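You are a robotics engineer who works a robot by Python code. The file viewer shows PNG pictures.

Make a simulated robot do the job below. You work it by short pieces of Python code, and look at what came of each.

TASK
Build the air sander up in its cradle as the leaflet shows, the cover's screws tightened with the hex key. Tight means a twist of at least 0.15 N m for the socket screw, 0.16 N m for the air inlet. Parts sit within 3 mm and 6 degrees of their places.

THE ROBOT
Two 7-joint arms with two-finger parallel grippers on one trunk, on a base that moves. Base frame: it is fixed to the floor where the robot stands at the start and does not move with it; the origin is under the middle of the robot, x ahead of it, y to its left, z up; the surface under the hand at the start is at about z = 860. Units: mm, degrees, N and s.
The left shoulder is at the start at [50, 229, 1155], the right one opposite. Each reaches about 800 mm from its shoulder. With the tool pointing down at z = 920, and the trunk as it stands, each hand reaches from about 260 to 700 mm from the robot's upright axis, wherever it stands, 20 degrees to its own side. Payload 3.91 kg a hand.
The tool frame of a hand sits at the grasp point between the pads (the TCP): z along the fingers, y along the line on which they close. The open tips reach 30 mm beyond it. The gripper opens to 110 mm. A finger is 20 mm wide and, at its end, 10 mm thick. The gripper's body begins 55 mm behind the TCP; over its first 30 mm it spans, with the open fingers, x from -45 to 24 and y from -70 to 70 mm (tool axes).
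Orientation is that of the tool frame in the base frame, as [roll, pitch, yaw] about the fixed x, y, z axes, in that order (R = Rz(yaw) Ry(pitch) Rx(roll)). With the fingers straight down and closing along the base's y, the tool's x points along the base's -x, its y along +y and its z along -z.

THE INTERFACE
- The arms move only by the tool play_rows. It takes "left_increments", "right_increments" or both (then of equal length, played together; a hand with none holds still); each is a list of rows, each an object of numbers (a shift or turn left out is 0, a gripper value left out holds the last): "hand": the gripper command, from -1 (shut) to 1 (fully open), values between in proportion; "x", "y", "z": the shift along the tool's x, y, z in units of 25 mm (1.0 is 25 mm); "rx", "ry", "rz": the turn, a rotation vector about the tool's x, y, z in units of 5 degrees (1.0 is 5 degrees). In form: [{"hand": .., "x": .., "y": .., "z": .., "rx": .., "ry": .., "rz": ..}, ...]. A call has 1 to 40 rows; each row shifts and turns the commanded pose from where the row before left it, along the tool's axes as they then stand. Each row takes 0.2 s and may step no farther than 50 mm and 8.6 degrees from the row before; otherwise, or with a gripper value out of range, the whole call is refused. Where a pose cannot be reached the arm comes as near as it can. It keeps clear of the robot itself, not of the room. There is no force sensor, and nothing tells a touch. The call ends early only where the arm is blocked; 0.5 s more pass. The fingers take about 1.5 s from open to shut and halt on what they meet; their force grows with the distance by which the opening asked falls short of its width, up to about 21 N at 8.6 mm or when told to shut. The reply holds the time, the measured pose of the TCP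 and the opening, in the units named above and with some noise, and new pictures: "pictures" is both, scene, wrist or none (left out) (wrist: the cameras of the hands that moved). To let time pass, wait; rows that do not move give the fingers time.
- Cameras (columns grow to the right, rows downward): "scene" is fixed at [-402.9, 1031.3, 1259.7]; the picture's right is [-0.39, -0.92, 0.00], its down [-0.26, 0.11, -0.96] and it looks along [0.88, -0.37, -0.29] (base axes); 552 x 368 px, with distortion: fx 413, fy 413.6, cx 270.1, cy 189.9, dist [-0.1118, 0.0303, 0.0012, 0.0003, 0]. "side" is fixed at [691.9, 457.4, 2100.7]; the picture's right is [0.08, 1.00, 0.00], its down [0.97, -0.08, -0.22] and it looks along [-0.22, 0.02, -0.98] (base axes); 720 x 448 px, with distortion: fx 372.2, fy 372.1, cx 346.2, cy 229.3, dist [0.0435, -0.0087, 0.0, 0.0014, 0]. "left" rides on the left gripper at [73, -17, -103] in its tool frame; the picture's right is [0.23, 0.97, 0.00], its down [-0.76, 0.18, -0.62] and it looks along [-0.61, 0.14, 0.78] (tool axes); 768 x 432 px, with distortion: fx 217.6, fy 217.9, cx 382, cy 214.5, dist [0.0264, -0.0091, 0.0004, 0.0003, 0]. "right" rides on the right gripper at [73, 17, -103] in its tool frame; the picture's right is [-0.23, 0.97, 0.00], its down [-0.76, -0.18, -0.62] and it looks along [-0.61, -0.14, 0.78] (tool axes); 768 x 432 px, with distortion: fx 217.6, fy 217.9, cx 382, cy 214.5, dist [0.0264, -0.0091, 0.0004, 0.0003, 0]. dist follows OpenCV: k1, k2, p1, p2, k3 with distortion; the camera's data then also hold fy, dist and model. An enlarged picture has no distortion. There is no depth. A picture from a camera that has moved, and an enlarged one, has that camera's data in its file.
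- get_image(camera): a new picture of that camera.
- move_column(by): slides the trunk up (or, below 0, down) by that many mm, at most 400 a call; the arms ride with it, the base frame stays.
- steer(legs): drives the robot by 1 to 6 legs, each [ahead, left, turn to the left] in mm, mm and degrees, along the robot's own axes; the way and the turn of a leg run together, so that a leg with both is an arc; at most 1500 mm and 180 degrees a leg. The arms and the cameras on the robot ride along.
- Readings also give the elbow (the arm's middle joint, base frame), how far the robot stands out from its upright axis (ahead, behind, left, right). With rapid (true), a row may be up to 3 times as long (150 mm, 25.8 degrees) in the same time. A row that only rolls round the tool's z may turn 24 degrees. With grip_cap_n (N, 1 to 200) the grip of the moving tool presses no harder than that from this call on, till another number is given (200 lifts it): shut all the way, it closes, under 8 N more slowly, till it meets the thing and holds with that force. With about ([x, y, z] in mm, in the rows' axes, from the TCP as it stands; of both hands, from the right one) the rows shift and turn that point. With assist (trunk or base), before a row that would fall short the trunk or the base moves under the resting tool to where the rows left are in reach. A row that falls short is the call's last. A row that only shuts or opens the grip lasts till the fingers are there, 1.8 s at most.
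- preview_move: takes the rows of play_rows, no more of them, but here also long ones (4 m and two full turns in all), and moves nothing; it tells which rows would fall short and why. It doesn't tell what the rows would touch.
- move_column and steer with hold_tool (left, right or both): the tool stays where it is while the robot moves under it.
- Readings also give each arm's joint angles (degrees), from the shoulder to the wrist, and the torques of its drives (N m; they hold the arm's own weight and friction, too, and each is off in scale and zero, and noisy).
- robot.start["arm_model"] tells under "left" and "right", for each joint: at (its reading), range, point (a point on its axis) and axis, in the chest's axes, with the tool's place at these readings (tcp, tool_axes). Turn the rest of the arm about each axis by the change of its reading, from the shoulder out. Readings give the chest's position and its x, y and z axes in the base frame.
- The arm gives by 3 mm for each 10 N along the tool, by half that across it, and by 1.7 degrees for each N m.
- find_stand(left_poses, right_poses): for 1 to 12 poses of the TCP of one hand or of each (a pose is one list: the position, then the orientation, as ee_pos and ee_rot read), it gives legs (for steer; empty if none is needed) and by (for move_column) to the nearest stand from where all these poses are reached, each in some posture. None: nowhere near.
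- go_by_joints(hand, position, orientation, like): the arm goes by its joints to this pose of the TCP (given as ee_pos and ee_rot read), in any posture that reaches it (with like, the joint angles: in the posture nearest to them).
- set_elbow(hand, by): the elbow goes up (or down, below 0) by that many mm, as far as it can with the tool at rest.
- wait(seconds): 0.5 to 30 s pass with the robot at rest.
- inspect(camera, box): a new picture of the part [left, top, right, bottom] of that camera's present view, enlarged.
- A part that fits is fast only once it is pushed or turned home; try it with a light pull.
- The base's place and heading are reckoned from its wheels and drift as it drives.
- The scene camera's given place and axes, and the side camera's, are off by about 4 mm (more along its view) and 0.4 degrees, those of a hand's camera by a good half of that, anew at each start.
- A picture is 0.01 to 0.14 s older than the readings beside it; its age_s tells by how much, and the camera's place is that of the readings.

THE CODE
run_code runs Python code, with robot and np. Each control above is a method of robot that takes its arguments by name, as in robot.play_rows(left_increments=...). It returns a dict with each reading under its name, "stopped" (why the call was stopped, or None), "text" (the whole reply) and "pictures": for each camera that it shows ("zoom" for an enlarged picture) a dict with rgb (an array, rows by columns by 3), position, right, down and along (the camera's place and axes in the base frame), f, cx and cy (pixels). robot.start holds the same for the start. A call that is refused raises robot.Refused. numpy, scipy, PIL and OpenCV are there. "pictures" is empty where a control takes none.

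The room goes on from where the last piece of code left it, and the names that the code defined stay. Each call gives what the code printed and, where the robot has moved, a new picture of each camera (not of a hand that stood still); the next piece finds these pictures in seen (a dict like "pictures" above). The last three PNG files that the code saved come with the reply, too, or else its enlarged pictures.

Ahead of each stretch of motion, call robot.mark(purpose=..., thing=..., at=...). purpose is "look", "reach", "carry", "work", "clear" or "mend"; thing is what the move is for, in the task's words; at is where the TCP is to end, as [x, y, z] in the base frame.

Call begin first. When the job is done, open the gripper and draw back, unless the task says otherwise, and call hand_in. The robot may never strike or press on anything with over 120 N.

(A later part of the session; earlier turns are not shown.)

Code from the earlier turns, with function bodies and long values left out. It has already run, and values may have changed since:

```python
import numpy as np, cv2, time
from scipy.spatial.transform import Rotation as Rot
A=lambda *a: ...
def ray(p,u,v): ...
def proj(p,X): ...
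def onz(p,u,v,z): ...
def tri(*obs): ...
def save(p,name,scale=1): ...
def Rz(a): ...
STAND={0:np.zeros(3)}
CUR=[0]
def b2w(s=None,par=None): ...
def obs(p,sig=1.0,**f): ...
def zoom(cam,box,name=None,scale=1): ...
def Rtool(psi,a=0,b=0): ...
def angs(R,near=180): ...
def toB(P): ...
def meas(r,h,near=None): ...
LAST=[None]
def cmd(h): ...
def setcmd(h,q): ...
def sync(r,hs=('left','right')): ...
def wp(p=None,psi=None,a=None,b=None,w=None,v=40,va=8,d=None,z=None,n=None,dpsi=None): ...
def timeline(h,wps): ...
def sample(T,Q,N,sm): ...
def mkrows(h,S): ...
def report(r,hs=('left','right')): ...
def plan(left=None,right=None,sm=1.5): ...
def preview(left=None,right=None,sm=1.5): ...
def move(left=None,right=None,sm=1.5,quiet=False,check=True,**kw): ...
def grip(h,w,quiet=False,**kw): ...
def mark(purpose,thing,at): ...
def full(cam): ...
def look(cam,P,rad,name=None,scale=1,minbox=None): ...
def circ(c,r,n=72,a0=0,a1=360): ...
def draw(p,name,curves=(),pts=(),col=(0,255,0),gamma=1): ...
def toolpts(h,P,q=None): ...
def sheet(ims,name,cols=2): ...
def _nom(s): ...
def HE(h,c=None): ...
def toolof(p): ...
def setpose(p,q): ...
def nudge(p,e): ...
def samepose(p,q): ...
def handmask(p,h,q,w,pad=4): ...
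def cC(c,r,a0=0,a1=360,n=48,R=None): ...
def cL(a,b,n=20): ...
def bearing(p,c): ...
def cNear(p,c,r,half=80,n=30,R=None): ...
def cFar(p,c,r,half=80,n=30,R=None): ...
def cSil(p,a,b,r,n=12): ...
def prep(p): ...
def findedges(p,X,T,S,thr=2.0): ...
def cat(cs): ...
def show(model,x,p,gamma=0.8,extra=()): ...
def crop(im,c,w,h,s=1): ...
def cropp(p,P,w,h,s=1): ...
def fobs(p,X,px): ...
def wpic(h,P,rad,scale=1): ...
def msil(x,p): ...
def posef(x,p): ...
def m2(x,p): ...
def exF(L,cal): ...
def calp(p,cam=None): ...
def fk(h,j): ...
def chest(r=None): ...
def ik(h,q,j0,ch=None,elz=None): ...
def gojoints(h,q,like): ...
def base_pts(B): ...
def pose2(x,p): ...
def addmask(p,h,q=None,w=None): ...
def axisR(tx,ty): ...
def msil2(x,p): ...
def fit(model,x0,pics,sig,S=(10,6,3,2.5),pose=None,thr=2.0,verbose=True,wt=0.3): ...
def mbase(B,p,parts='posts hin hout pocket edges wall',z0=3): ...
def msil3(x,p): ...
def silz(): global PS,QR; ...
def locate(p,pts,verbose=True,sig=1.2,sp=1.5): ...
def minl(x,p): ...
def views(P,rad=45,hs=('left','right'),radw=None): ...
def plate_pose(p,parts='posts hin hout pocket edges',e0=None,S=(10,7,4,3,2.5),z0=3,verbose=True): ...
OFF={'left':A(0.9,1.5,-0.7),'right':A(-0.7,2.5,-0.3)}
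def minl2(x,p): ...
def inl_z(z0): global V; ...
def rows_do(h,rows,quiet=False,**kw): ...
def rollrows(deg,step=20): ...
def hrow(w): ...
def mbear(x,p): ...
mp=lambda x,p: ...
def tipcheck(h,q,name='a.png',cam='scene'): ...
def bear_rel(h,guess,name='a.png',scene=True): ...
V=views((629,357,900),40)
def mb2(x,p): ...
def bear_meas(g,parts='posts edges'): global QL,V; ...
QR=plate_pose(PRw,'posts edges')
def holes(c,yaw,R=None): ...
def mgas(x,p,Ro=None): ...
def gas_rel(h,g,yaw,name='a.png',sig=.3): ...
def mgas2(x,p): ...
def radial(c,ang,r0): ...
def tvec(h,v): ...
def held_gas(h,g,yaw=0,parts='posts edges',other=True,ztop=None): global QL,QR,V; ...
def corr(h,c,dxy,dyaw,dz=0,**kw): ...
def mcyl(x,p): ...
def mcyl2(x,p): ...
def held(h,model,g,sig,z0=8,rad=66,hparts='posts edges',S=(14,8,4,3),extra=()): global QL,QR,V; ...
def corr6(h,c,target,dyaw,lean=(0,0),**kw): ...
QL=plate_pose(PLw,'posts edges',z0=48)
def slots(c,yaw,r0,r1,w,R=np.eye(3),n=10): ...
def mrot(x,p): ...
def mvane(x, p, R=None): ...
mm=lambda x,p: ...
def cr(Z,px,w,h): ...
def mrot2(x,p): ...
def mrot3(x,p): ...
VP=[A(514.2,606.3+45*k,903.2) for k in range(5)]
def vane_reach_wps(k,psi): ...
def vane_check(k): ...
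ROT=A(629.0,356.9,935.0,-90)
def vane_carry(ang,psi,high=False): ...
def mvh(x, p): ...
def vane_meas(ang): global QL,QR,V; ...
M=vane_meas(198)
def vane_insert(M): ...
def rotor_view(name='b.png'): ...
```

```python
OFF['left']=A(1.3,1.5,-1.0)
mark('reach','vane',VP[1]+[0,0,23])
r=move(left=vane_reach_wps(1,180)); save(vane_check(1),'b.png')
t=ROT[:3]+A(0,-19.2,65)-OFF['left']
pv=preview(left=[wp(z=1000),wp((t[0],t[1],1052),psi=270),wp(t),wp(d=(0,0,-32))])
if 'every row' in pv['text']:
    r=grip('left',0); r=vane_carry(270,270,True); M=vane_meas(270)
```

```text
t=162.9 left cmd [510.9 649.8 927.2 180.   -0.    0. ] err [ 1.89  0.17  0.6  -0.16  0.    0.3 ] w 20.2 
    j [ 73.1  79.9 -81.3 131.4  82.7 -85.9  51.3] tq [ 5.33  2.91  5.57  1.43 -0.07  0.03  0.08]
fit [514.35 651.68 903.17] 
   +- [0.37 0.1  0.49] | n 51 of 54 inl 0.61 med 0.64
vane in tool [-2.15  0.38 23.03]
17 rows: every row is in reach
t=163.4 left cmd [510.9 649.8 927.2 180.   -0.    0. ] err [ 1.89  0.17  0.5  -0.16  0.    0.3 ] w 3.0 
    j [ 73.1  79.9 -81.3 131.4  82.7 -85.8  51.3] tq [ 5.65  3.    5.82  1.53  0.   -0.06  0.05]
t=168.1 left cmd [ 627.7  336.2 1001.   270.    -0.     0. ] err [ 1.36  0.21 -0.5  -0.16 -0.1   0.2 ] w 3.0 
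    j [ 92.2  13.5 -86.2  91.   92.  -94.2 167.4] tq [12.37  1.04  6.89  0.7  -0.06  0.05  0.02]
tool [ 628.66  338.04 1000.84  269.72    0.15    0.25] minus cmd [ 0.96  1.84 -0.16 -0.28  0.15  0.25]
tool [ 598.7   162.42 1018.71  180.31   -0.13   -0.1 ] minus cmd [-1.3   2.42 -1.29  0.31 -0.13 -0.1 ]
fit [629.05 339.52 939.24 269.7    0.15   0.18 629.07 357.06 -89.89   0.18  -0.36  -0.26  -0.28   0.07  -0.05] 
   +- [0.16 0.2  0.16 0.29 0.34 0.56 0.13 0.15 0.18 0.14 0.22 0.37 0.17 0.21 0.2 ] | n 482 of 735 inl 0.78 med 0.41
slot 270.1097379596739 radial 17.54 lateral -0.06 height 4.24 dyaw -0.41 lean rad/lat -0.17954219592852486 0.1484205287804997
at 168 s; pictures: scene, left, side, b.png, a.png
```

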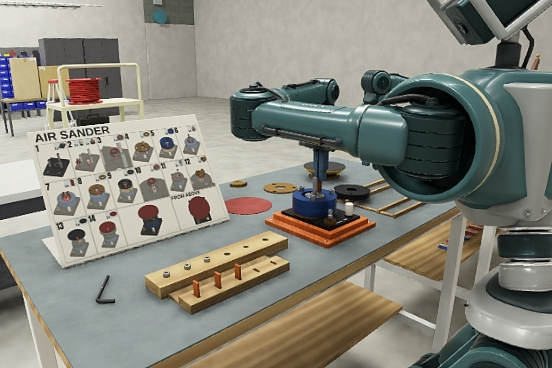

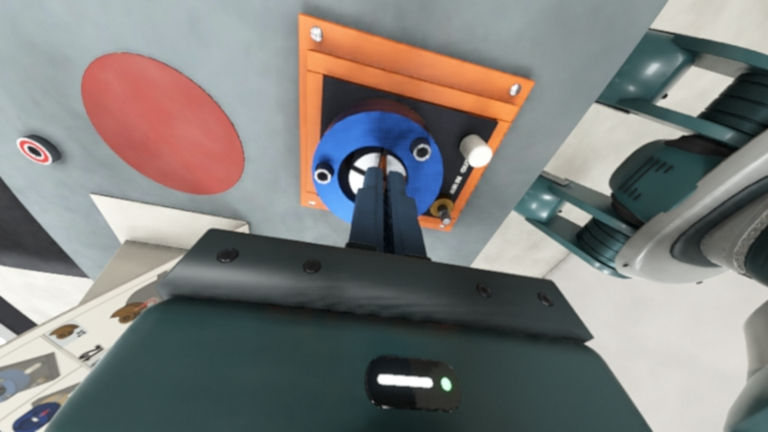

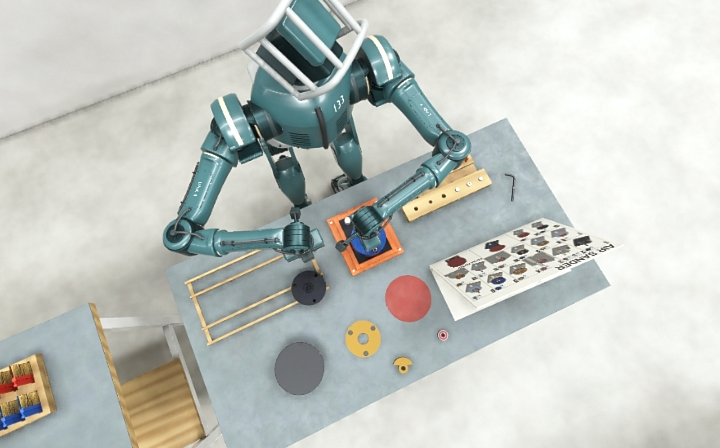

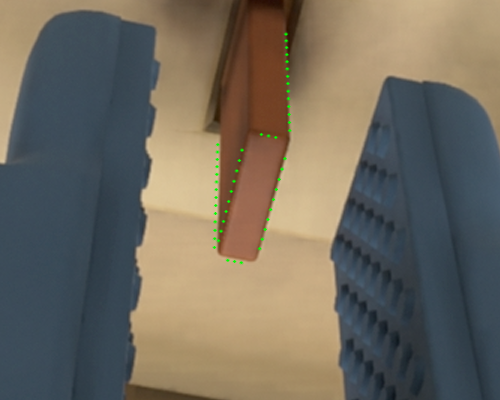

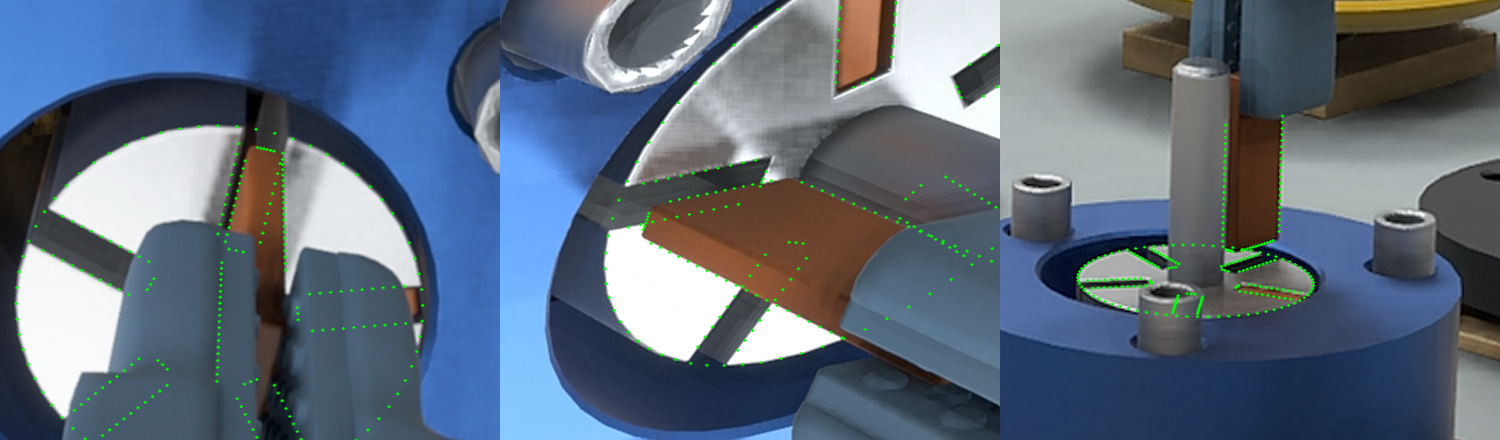

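```python
vane_insert(M); rotor_view('c.png')
def roundtrip_ok(k,psi,ang,psi2):
    t=ROT[:3]+19.2*A(np.cos(np.radians(ang)),np.sin(np.radians(ang)),0)+[0,0,65]
    w=vane_reach_wps(k,psi)+[wp(z=1000),wp((t[0],t[1],1030),psi=psi2,v=48,va=8.5)]
    S,rows,N=plan(left=w,sm=0); S2=S['left'][1::2] if N>40 else S['left']
    r=robot.preview_move(left_increments=mkrows('left',S2)[:40]); print(N,r['text']); return 'every row' in r['text']
if roundtrip_ok(2,180,126,126):
    mark('reach','vane',VP[2]+[0,0,23])
    r=move(left=vane_reach_wps(2,180)); save(vane_check(2),'b.png')
    r=grip('left',0); r=vane_carry(126,126); M=vane_meas(126)
```

```text
entry err 0.24110012975415884
t=170.8 left cmd [627.77 336.23 968.46 270.41  -0.     0.  ] err [ 2.08  0.32  0.44 -0.07  0.    0.3 ] w 3.0 
    j [ 89.1  13.8 -88.1  91.4  88.9 -91.6 167.9] tq [12.35  0.98  6.98  1.15 -0.07  0.02  0.09]
25 every row is in reach
t=176.9 left cmd [510.9 694.8 927.2 180.   -0.    0. ] err [ 0.82  1.68  0.8   0.34 -0.3  -0.  ] w 20.0 
    j [ 76.4  86.8 -83.8 128.5  84.6 -84.6  42.1] tq [ 5.02  2.34  5.99  1.59 -0.06  0.03  0.11]
fit [514.45 696.56 903.16] 
   +- [0.36 0.11 0.49] | n 53 of 54 inl 0.57 med 0.65
vane in tool [-2.25  0.26 23.04]
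t=177.7 left cmd [510.9 694.8 927.2 180.   -0.    0. ] err [ 0.79  1.58  0.9   0.34 -0.3  -0.  ] w 3.1 
    j [ 76.4  86.8 -83.7 128.5  84.6 -84.6  42.1] tq [ 5.09  2.83  5.83  1.3  -0.02 -0.06  0.04]
t=181.4 left cmd [ 616.41  370.93 1001.    126.     -0.      0.  ] err [ 3.2  -0.01  0.1   0.14  0.1   0.1 ] w 3.0 
    j [ 88.3  20.  -83.1  98.1  89.4 -96.6  24. ] tq [11.81  0.88  6.88  1.04 -0.05 -0.02  0.02]
tool [ 618.11  371.41 1000.01  125.87    0.03    0.06] minus cmd [ 1.69  0.47 -0.99 -0.13  0.03  0.06]
tool [ 598.33  161.82 1019.32  180.32   -0.1    -0.11] minus cmd [-1.67  1.82 -0.68  0.32 -0.1  -0.11]
fit [619.06 371.09 939.12 125.87  -0.08  -0.36 629.15 357.   -89.75   0.2    0.83  -0.11  -0.19  -0.1   -0.29] 
   +- [0.15 0.18 0.18 0.28 0.35 0.45 0.13 0.14 0.2  0.18 0.18 0.37 0.17 0.21 0.2 ] | n 516 of 735 inl 0.77 med 0.43
slot 126.25320616799236 radial 17.34 lateral -0.19 height 4.12 dyaw -0.38 lean rad/lat -0.24529130426584048 0.27774257217042697
at 181 s; pictures: scene, left, side, c.png, b.png, a.png
```

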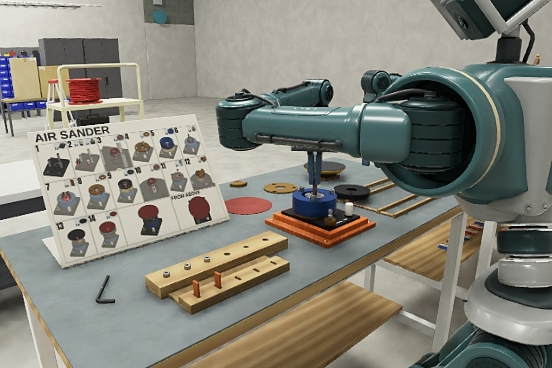

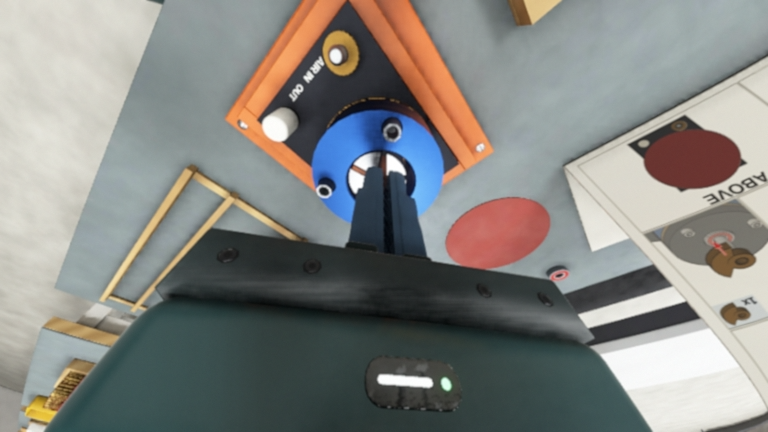

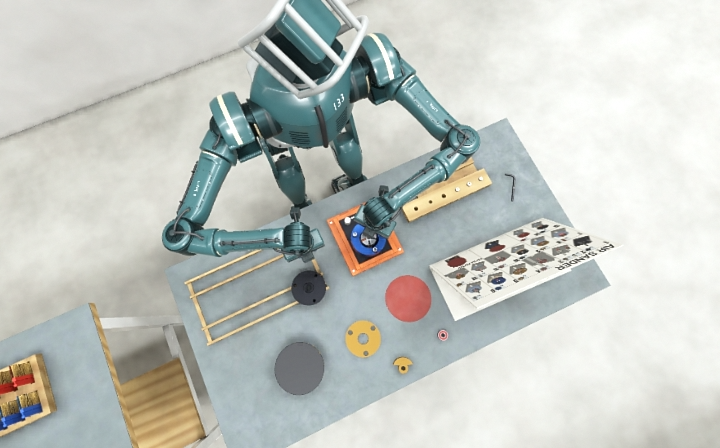

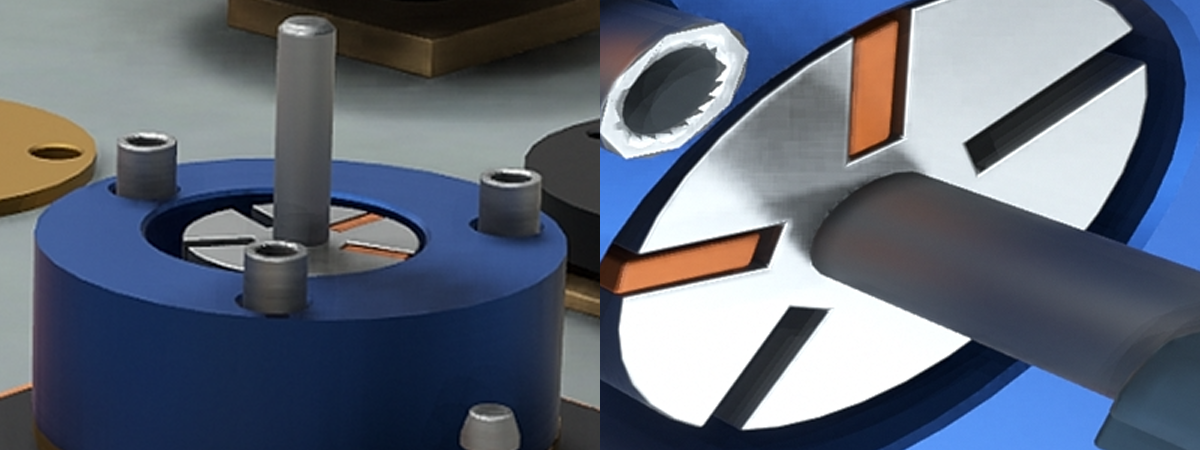

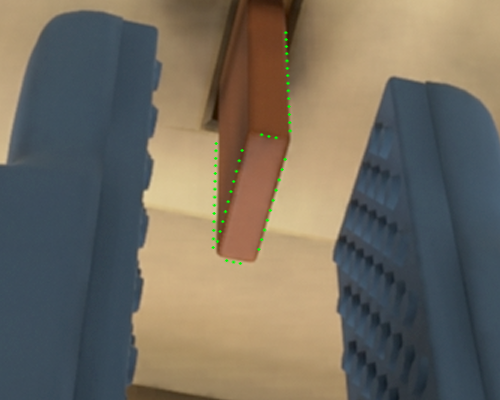

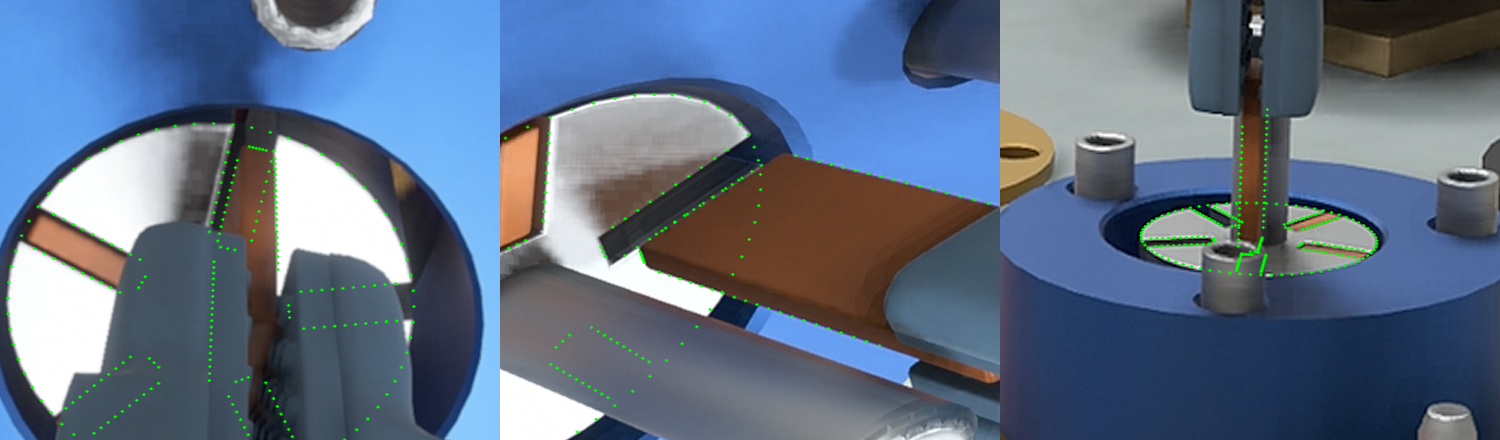

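```python
vane_insert(M); rotor_view('c.png')
if roundtrip_ok(3,0,54,54):
    mark('reach','vane',VP[3]+[0,0,23])
    r=move(left=vane_reach_wps(3,0)); vc=vane_check(3)
    r=grip('left',0); r=vane_carry(54,54); M=vane_meas(54)
```

```text
entry err 0.4176136098617462
t=183.8 left cmd [616.15 370.94 968.58 126.38  -0.     0.  ] err [ 1.81 -0.49 -0.58  0.06  0.    0.2 ] w 3.0 
    j [ 85.2  20.1 -85.1  98.4  86.1 -94.   24.4] tq [11.98  0.74  6.87  1.26 -0.03  0.02  0.06]
30 every row is in reach
t=190.5 left cmd [514.9 739.8 927.2   0.   -0.    0. ] err [ 1.55 -0.23  1.1   0.04  0.2  -0.1 ] w 20.3 
    j [  73.3   91.2  -80.3  123.    86.4  -83.8 -147.9] tq [ 4.33  3.96  6.12  1.41 -0.12  0.05  0.09]
fit [513.94 742.6  903.15] 
   +- [0.34 0.1  0.48] | n 53 of 54 inl 0.66 med 0.71
vane in tool [-2.26 -1.3  23.05]
t=191.2 left cmd [514.9 739.8 927.2   0.   -0.    0. ] err [ 1.45 -0.2   1.    0.14  0.2  -0.1 ] w 3.0 
    j [  73.3   91.2  -80.3  123.    86.4  -83.8 -147.9] tq [ 4.66  2.96  6.26  1.14 -0.03 -0.01  0.08]
t=195.2 left cmd [ 638.99  370.93 1001.     54.     -0.      0.  ] err [ 2.67  1.12  0.5  -0.16  0.1   0.1 ] w 3.3 
    j [ 87.3  18.1 -79.5  92.4  87.8 -99.9 -52.4] tq [12.19  0.1   6.79  1.53 -0.1   0.01  0.09]
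tool [ 640.61  371.17 1001.22   53.71    0.08    0.03] minus cmd [ 1.62  0.23  0.22 -0.29  0.08  0.03]
tool [ 598.7   162.46 1018.67  180.32   -0.13   -0.1 ] minus cmd [-1.3   2.46 -1.33  0.32 -0.13 -0.1 ]
fit [638.75 370.54 939.37  53.7    0.57  -0.15 629.1  356.89 -89.5    0.21   0.78  -0.33  -0.29   0.02  -0.09] 
   +- [0.18 0.23 0.23 0.3  0.45 0.61 0.14 0.16 0.18 0.18 0.21 0.39 0.17 0.21 0.2 ] | n 464 of 735 inl 0.75 med 0.44
slot 54.503653768790926 radial 16.71 lateral 0.07 height 4.37 dyaw -0.80 lean rad/lat 0.21197737693600166 -0.5532735599659139
at 195 s; pictures: scene, left, side, c.png, a.png
```

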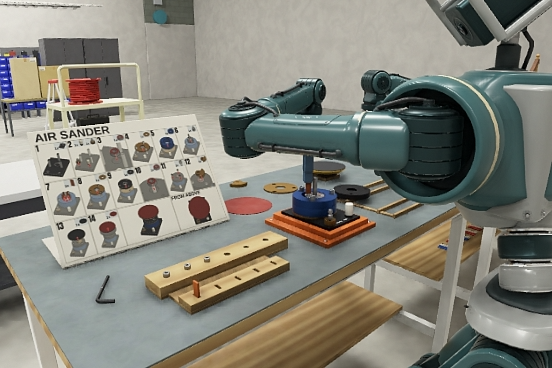

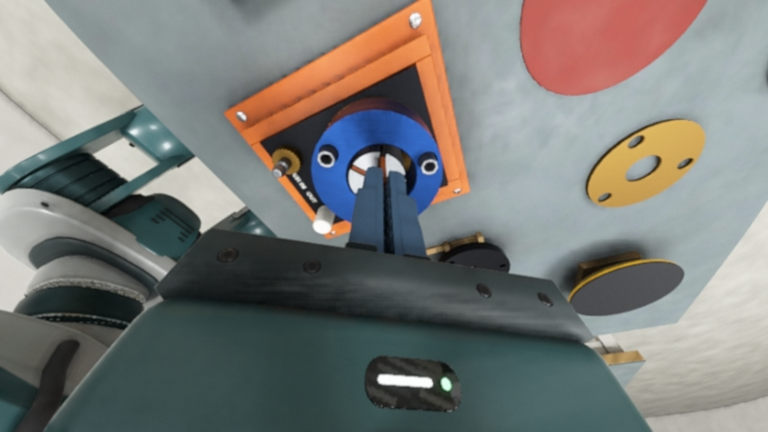

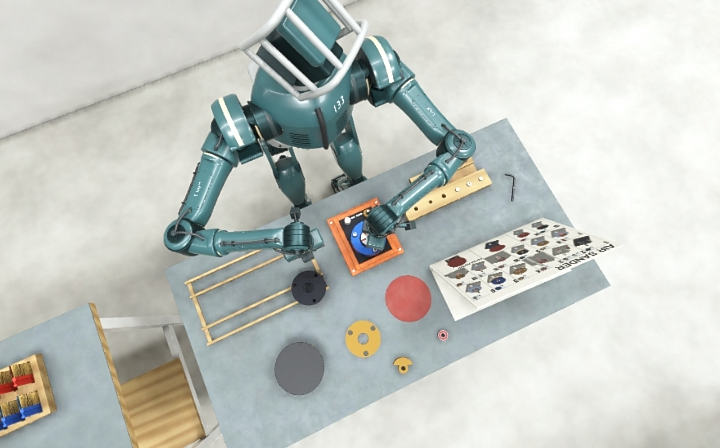

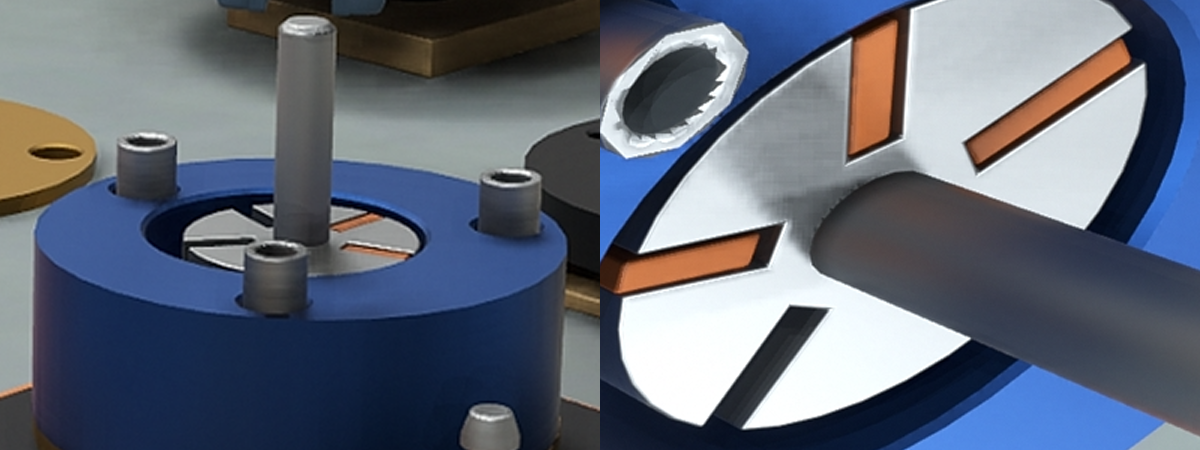

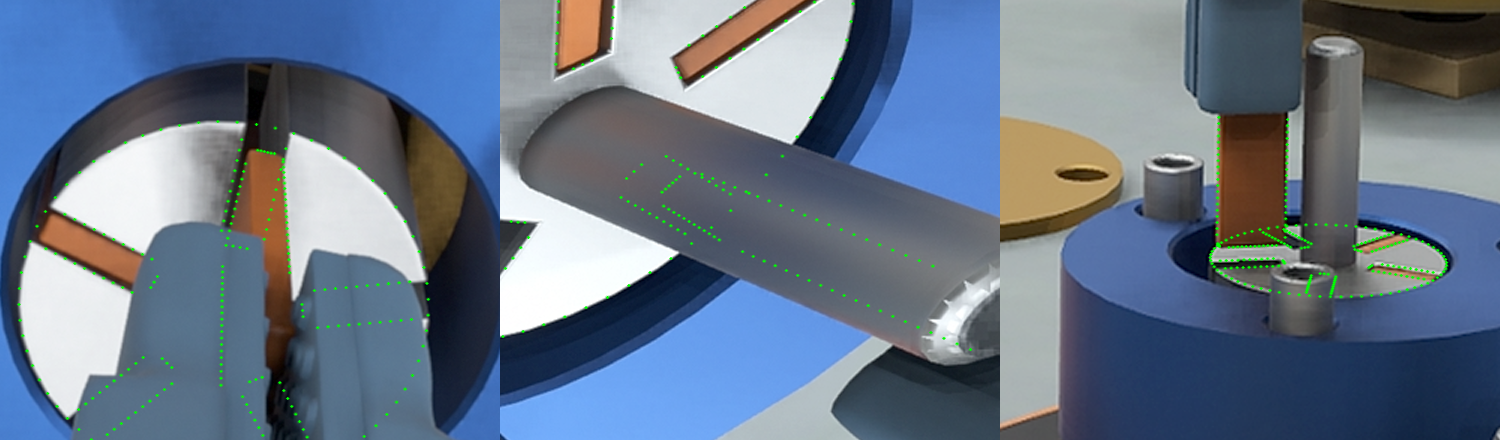

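```python
vane_insert(M); rotor_view('c.png')
OFF['left']=A(1.5,0.6,-1.0)
if roundtrip_ok(4,0,342,-18):
    mark('reach','vane',VP[4]+[0,0,23])
    r=move(left=vane_reach_wps(4,0)); vc=vane_check(4)
    r=grip('left',0); r=vane_carry(342,-18,True); M=vane_meas(342)
```

```text
entry err -0.12576210291751977
t=197.8 left cmd [639.47 371.55 968.33  54.8   -0.     0.  ] err [ 0.4  -0.04  0.47 -0.06  0.1   0.1 ] w 3.3 
    j [ 84.1  18.6 -81.3  93.   84.7 -97.2 -51.7] tq [12.43  0.72  6.82  1.75 -0.08 -0.02  0.07]
26 every row is in reach
t=203.3 left cmd [514.7 785.7 927.2   0.   -0.    0. ] err [ 0.76 -0.92  0.3   0.24 -0.2   0.  ] w 20.4 
    j [  72.6   94.8  -79.7  117.1   88.1  -83.2 -157.2] tq [ 4.17  3.87  6.41  1.27 -0.09  0.    0.1 ]
fit [514.36 786.79 903.14] 
   +- [0.34 0.11 0.48] | n 53 of 54 inl 0.58 med 0.81
vane in tool [-1.84 -0.49 23.06]
t=204.1 left cmd [514.7 785.7 927.2   0.   -0.    0. ] err [ 0.76 -0.92  0.4   0.24 -0.2   0.  ] w 3.1 
    j [  72.6   94.8  -79.6  117.1   88.1  -83.2 -157.2] tq [ 4.41  4.04  6.36  0.91 -0.03 -0.02  0.06]
t=208.8 left cmd [ 645.76  350.37 1001.    -18.     -0.      0.  ] err [ 2.28 -1.04  1.7   0.24  0.1   0.1 ] w 3.1 
    j [  92.3   14.8  -85.3   88.2   91.9  -95.4 -124.2] tq [12.47  1.1   6.82  0.4  -0.14  0.04  0.  ]
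tool [ 646.04  351.09 1001.02  -17.95    0.19    0.18] minus cmd [0.28 0.73 0.02 0.05 0.19 0.18]
tool [ 598.77  162.46 1018.54  180.31   -0.13   -0.1 ] minus cmd [-1.23  2.46 -1.46  0.31 -0.13 -0.1 ]
fit [645.01 352.51 939.1  -17.97  -0.44  -0.3  628.96 356.98 -89.38   0.49   0.19  -0.28  -0.23   0.12  -0.02] 
   +- [0.16 0.17 0.15 0.29 0.44 0.35 0.13 0.15 0.19 0.22 0.15 0.38 0.17 0.21 0.2 ] | n 455 of 735 inl 0.80 med 0.41
slot 342.6172564181271 radial 16.65 lateral 0.53 height 4.10 dyaw -0.59 lean rad/lat -0.33099582146287654 -0.41802361454530756
at 209 s; pictures: scene, left, side, c.png, a.png
```

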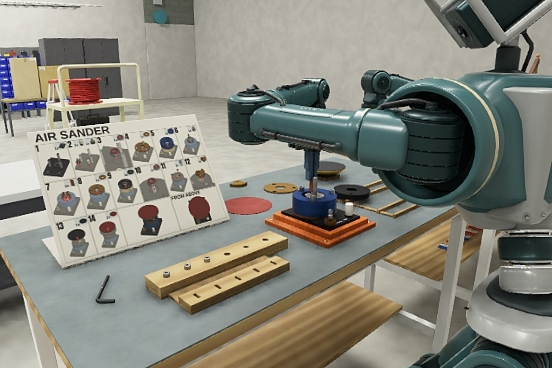

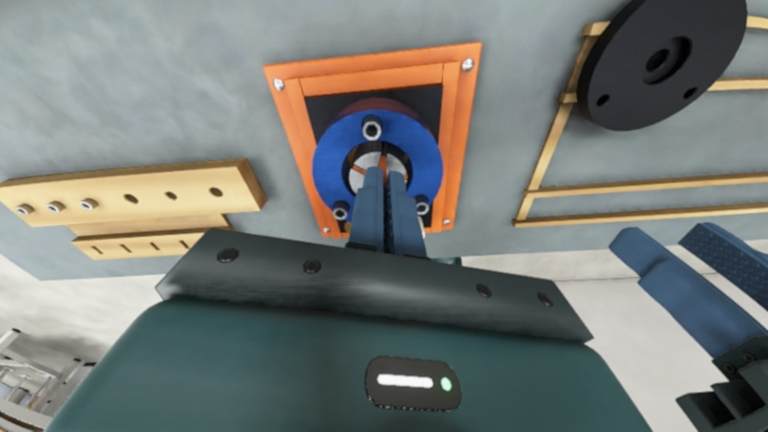

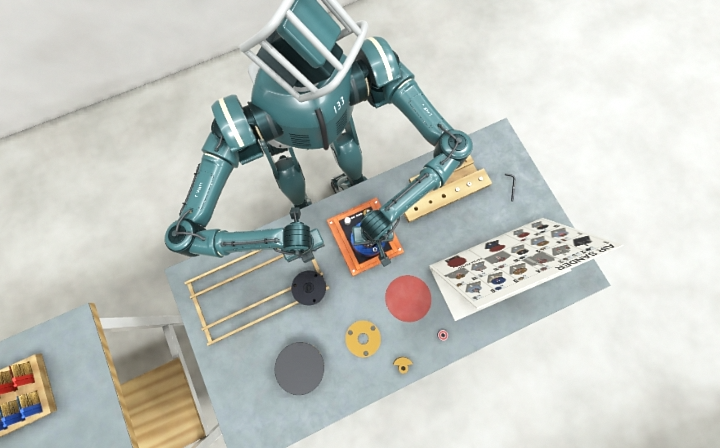

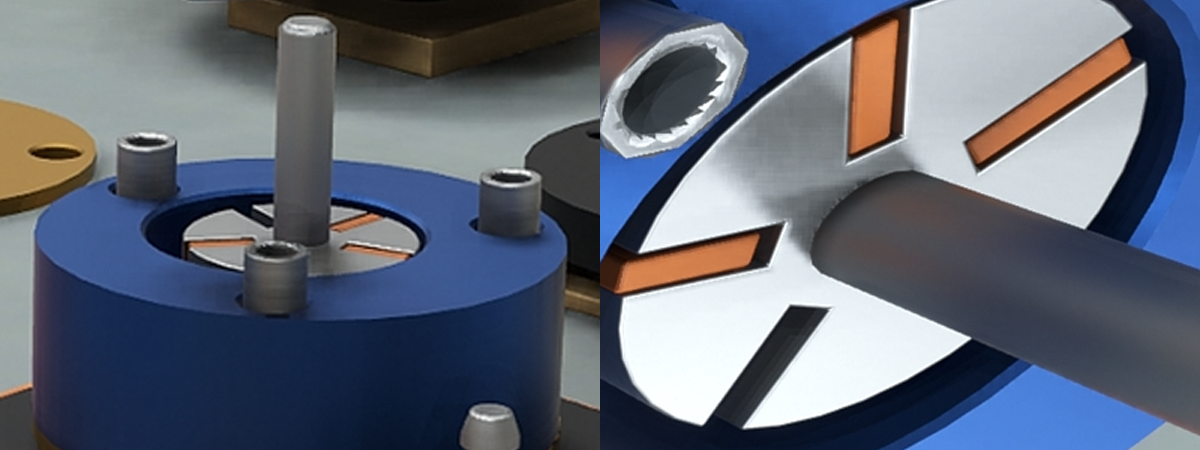

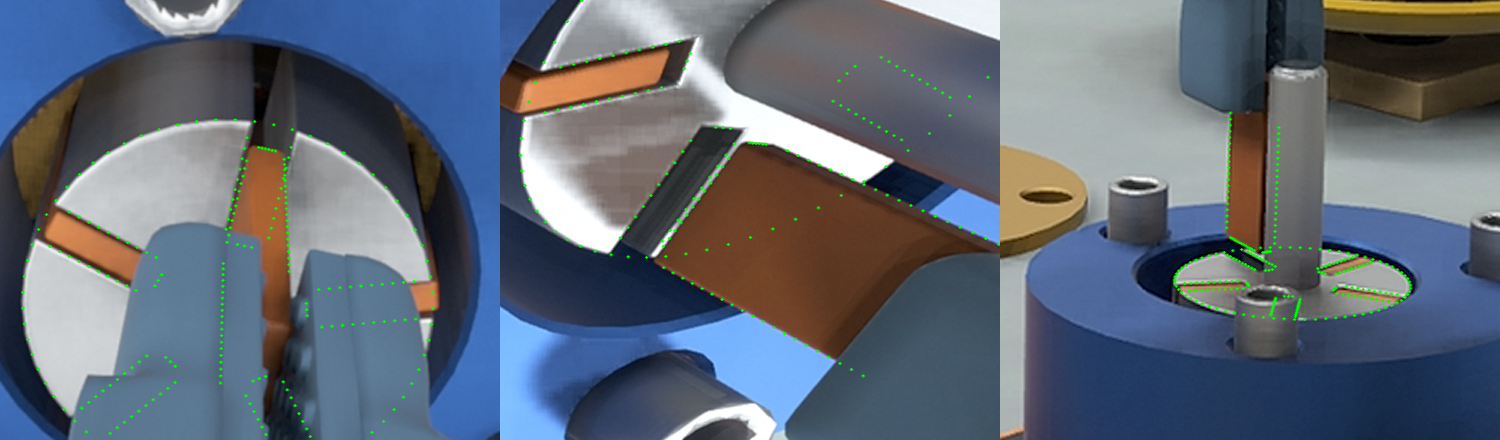

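```python
M['target']=M['target']-0.3*A(np.cos(np.radians(342)),np.sin(np.radians(342)))
vane_insert(M)
Vw=views((610,357,905),110); V=views((629,357,936),36)
for k in('left','right'): V[k]=samepose(V[k],plate_pose(Vw[k],'posts edges',z0=48,verbose=False))
def mall(x,p):
    cs=[cC(A(x[0],x[1],935),24.75,n=72)]
    for k in range(5):
        Q=Rz(x[2]+72*k); c=A(x[0],x[1],x[3])+Q@A(x[4+k],0,0)
        cs+=[cL(c+Q@A(s*6.9,-1.2,0),c+Q@A(s*6.9,1.2,0),6) for s in(-1,1)]+[cL(c+Q@A(-5,s*1.9,0),c+Q@A(5,s*1.9,0),6) for s in(-1,1)]
    return cs
x=fit(mall,[629,357,-89.5,934,19,17.3,17.3,17.3,17.3],list(V.values()),[.3,.3,1,.5,1,1,1,1,1],S=(6,4,3))
sheet([crop(show(mall,x,p),proj(p,A(629,357,936)),560,560) for p in V.values()],'a.png',3)
```

```text
entry err -1.5977080847025036
t=211.6 left cmd [646.14 349.72 968.6  -17.41  -0.     0.  ] err [1.43 1.25 0.5  0.25 0.1  0.  ] w 3.1 
    j [  89.1   15.   -87.1   88.7   89.   -92.6 -123.7] tq [13.11  0.02  6.94  0.72 -0.08 -0.18  0.03]
tool [ 646.22  350.34 1022.43  -17.37    0.12    0.13] minus cmd [0.08 0.61 0.43 0.04 0.12 0.13]
tool [ 598.83  162.44 1018.61  180.31   -0.14   -0.11] minus cmd [-1.17  2.44 -1.39  0.31 -0.14 -0.11]
fit [629.24 356.95 -88.82 934.6   18.35  17.02  17.15  16.93  18.08] 
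   +- [0.08 0.06 0.23 0.08 0.12 0.14 0.23 0.12 0.16] | n 375 of 576 inl 0.66 med 0.64
at 214 s; pictures: scene, left, side, a.png
```

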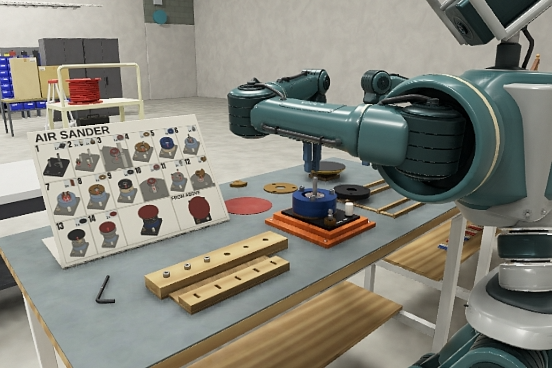

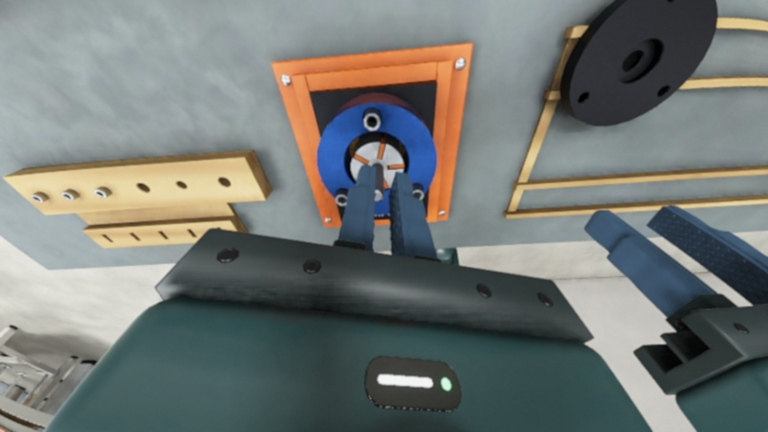

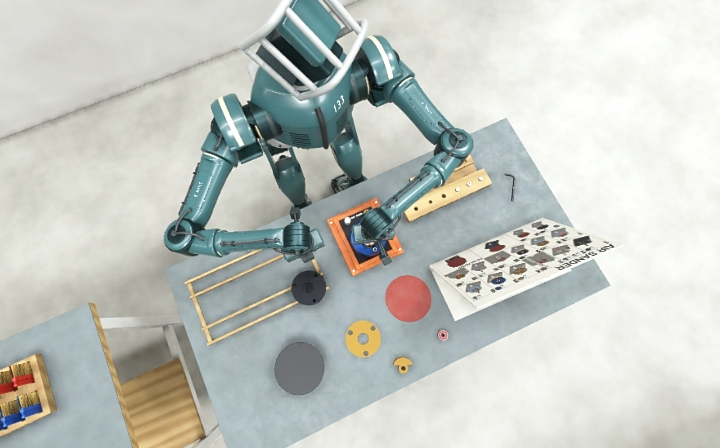

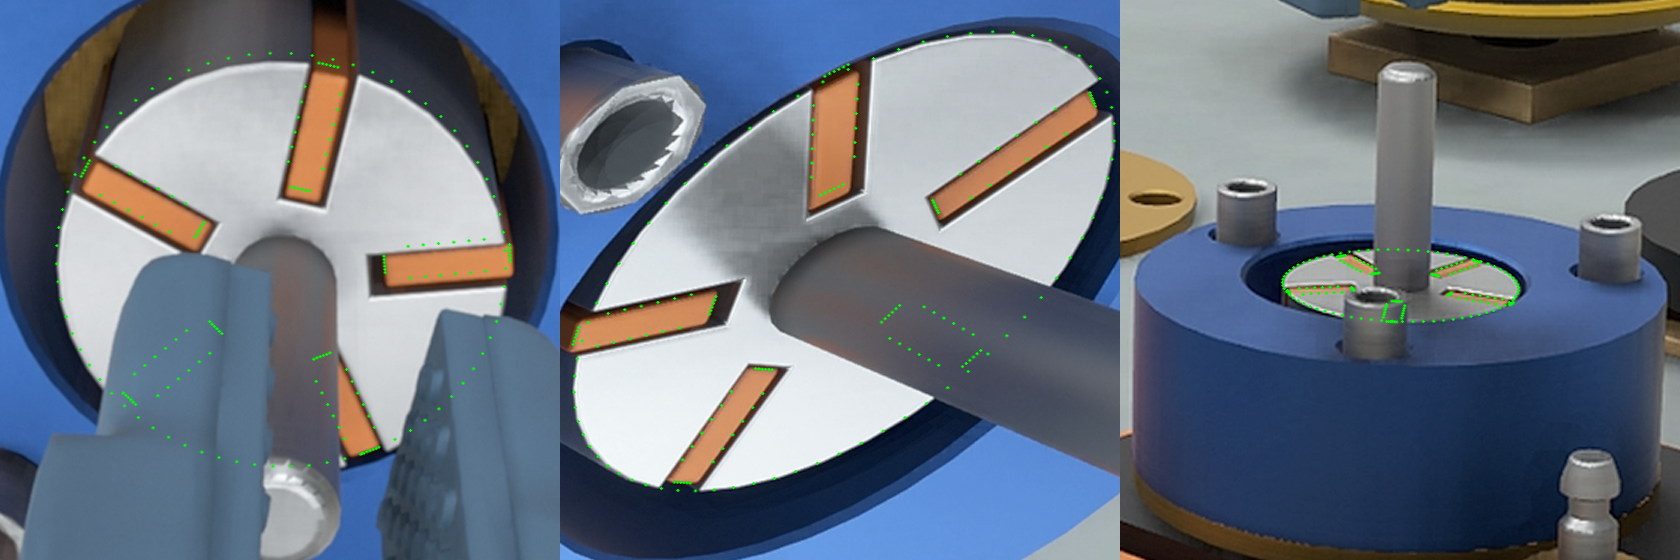

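```python
Wz=zoom('scene',[400,190,552,368],None,2); save(Wz,'a.png')
print(LAST[0]['chest position'],chest()[1],LAST[0]['stands out'],LAST[0]['trunk travel left (down, up)'])
Tz=zoom('side',[230,60,430,230],'b.png',1.4)
def Bpose(q):
    Rb,tb=b2w(); return [float(x) for x in np.r_[toB(q[:3]),Rot.from_matrix(Rb.T@Rtool(*q[3:6])).as_euler('xyz',degrees=True)]]
for nm,kw in dict(g2=dict(left_poses=[Bpose((905,271,890,90,-5,0))],right_poses=[Bpose((905,147,890,270,-5,0))]),b2=dict(left_poses=[Bpose((997,442,895,180,0,0))]),cw=dict(left_poses=[Bpose((1035,285,895,180,0,0))]),cwr=dict(right_poses=[Bpose((1035,285,895,180,0,0))])).items():
    print(nm,robot.find_stand(**kw)['text'])
```

```text
[59.4, 390.8, 1152.9] [ 189.17  341.04 1152.9 ] [558.0, 295.0, 346.0, 508.0] [-371.0, 132.0]
g2 legs: [[1200.0, -150.0, 0.0]]
by: 0.0
b2 legs: [[1200.0, 0.0, 0.0]]
by: 0.0
cw legs: [[1200.0, -75.0, 0.0]]
by: 0.0
cwr legs: [[1200.0, 0.0, 0.0]]
by: 0.0
at 214 s; pictures: scene, side, a.png, b.png
```

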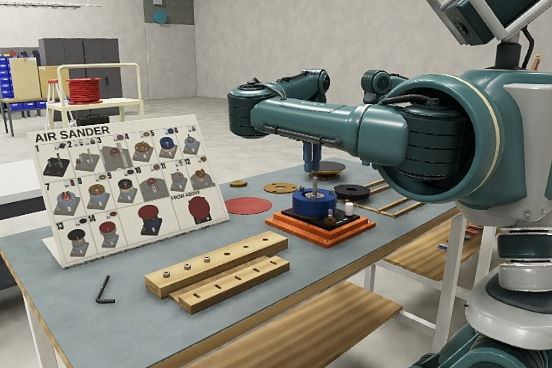

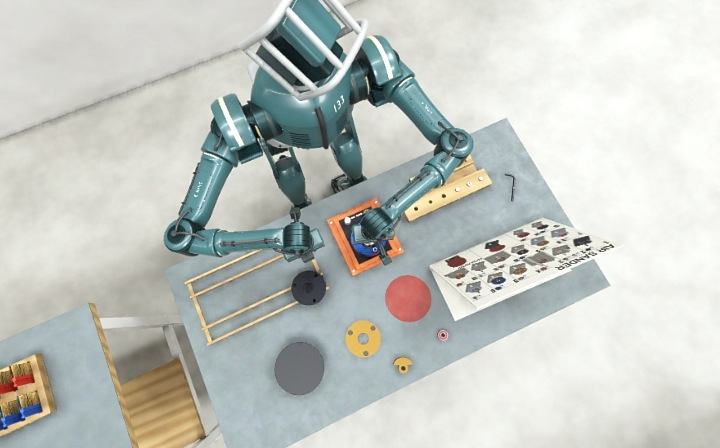

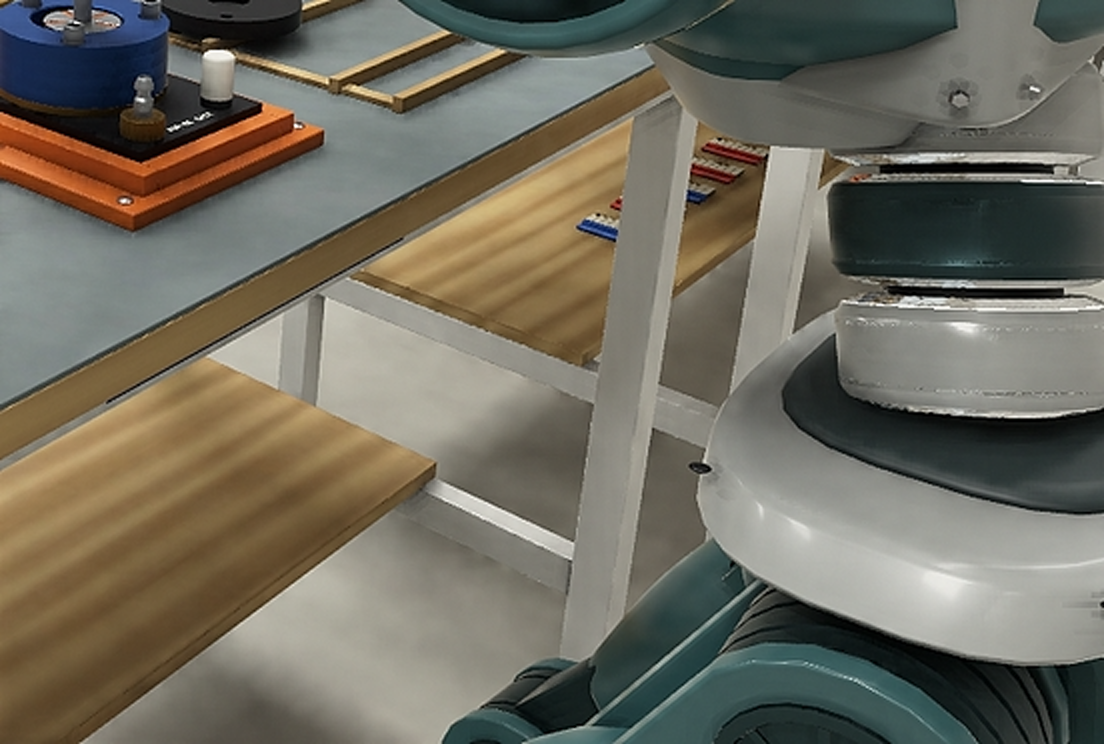

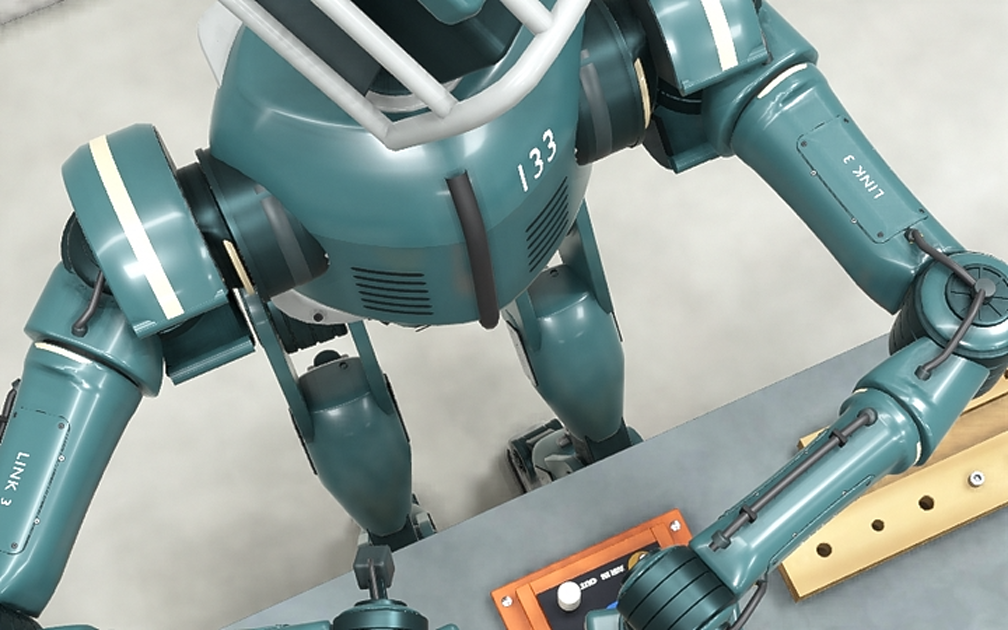

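```python
for nm,px,vs in (('pelvis front',(698,480),(341,400,440)),('pelvis top',(790,345),(341,)),('chest bottom',(715,135),(341,400)),('waist',(830,230),(341,)),('thigh R',(700,548),(200,240)),('thigh L',(640,700),(480,520)),('hip L',(770,590),(480,520))):
    for v in vs:
        o,d=ray(Wz,*px); print(nm,v,(o+d*(v-o[1])/d[1]).round())
print('table edge',onz(Wz,400,187,859),onz(Wz,20,395,859))
o,d=ray(Wz,400,225); print('slab bottom',o+d*(425-o[0])/d[0]); o,d=ray(Wz,300,308); print('apron bottom',[(o+d*(u-o[0])/d[0]).round() for u in (460,480)])
print('pelvis bolt',tri((Wz,700,468),(Tz,318,317)))
for q in [(820,570,900,180,0,0),(860,570,900,180,0,0),(880,100,900,180,0,0),(600,1100,900,180,0,0)]:
    print(q,robot.find_stand(**{('left_poses' if q[1]>300 else 'right_poses'):[Bpose(q)]})['text'].replace('\n',' '))
```

```text
pelvis front 341 [228. 341. 783.]
pelvis front 400 [208. 400. 819.]
pelvis front 440 [195. 440. 844.]
pelvis top 341 [197. 341. 872.]
chest bottom 341 [244. 341. 964.]
chest bottom 400 [224. 400. 987.]
waist 341 [189. 341. 934.]
thigh R 200 [266. 200. 653.]
thigh R 240 [254. 240. 680.]
thigh L 480 [191. 480. 754.]
thigh L 520 [178. 520. 785.]
hip L 480 [149. 480. 834.]
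hip L 520 [138. 520. 860.]
table edge [436.41 284.86 859.  ] [429.14 623.59 859.  ]
slab bottom [425.   301.25 843.16]
apron bottom [array([460., 346., 791.]), array([480., 315., 772.])]
pelvis bolt (array([201.08, 253.97, 776.9 ]), [58.12, 58.12])
(820, 570, 900, 180, 0, 0) legs: [[75.0, 0.0, 0.0], [0.0, 0.0, -15.0]] by: 0.0
(860, 570, 900, 180, 0, 0) legs: [[75.0, 0.0, 0.0], [0.0, 0.0, -15.0]] by: 0.0
(880, 100, 900, 180, 0, 0) legs: [[75.0, 0.0, 0.0], [0.0, 0.0, 15.0]] by: 0.0
(600, 1100, 900, 180, 0, 0) legs: [[75.0, 150.0, 0.0]] by: 0.0
at 214 s; pictures: scene, side
```

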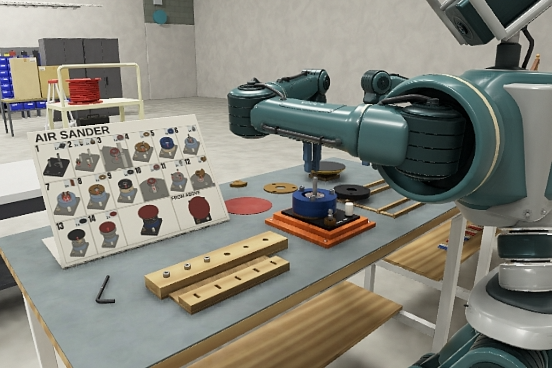

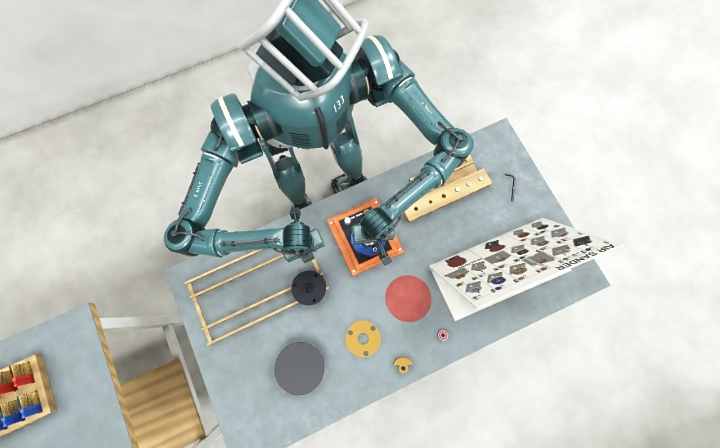

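```python
for u in (700,740,780,900,930,960,990,1020):
    q=(u,570,900,180,0,0); print(u,robot.find_stand(left_poses=[Bpose(q)])['text'].replace('\n',' '))
for u in (700,760,800,830,860):
    print('both',u,robot.find_stand(left_poses=[Bpose((u,420,900,90,0,0))],right_poses=[Bpose((u,270,900,270,0,0))])['text'].replace('\n',' '))
print(robot.preview_move(left_increments=mkrows('left',np.array([[800,560,1000,60,0,0,12],[835,570,900,90,0,0,12]])))['text'])
```

```text
700 legs: [] by: 0.0
740 legs: [[75.0, 0.0, 0.0]] by: 0.0
780 legs: [[75.0, 0.0, 0.0]] by: 0.0
900 legs: [[0.0, 75.0, 0.0], [0.0, 0.0, -60.0]] by: 0.0
930 legs: [[0.0, 75.0, 0.0], [0.0, 0.0, -60.0]] by: 0.0
960 legs: [[75.0, 225.0, 0.0], [0.0, 0.0, -90.0]] by: -200.0
990 legs: [[1200.0, 0.0, 0.0]] by: 0.0
1020 legs: [[1200.0, 0.0, 0.0]] by: 0.0
both 700 legs: [] by: 0.0
both 760 legs: [[75.0, 0.0, 0.0]] by: -100.0
both 800 legs: [[75.0, 0.0, 0.0]] by: 0.0
both 830 legs: [[75.0, 0.0, 0.0]] by: 0.0
both 860 legs: [[75.0, 0.0, 0.0]] by: 0.0
every row is in reach
at 214 s; pictures: scene, side
```

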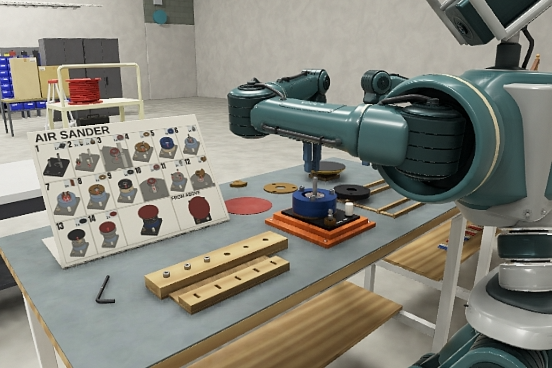

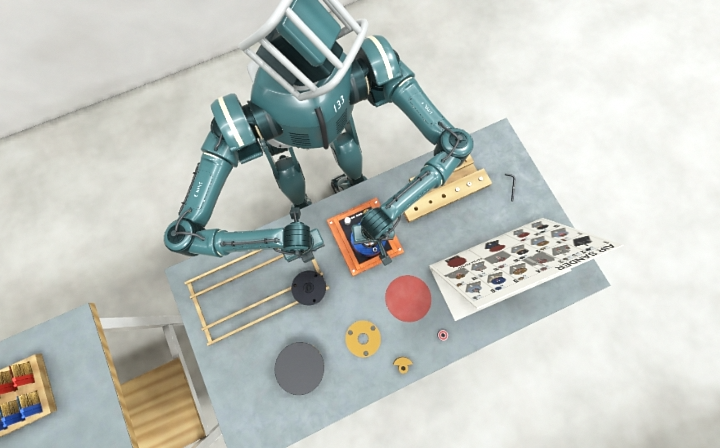

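```python
def restand(r):
    old=CUR[0]; new=max(STAND)+1; STAND[new]=STAND[old].copy(); CUR[0]=new; LAST[0]=r; sync(r)
    print('t',r['time'],r['stopped'],'chest',chest()[1],'heading',np.degrees(np.arctan2(chest()[0][1,0],chest()[0][0,0])),'\n',cmd('left'),cmd('right'))
mark('reach','second end plate',(905,270,890))
t0=LAST[0]['time']
r=robot.steer(legs=[[42.,-130.,0.]]); restand(r); print(r['time']-t0)
for u in (860,885,905):
    print('both',u,robot.find_stand(left_poses=[Bpose((u,271,892,90,-4,0))],right_poses=[Bpose((u,147,892,270,-4,0))])['text'].replace('\n',' '))
```

```text
t 215.5 None chest [ 231.34  212.76 1153.9 ] heading 0.110862744842598 
 [ 689.81  219.59 1022.3   -17.16    0.1     0.  ] [ 639.81   30.98 1019.9   180.24   -0.3     0.  ]
1.9000000000000057
both 860 legs: [[75.0, 0.0, 0.0]] by: -100.0
both 885 legs: [[75.0, 0.0, 0.0]] by: -100.0
both 905 legs: [[75.0, 0.0, 0.0]] by: -100.0
at 215 s; pictures: scene, right, left, side
```

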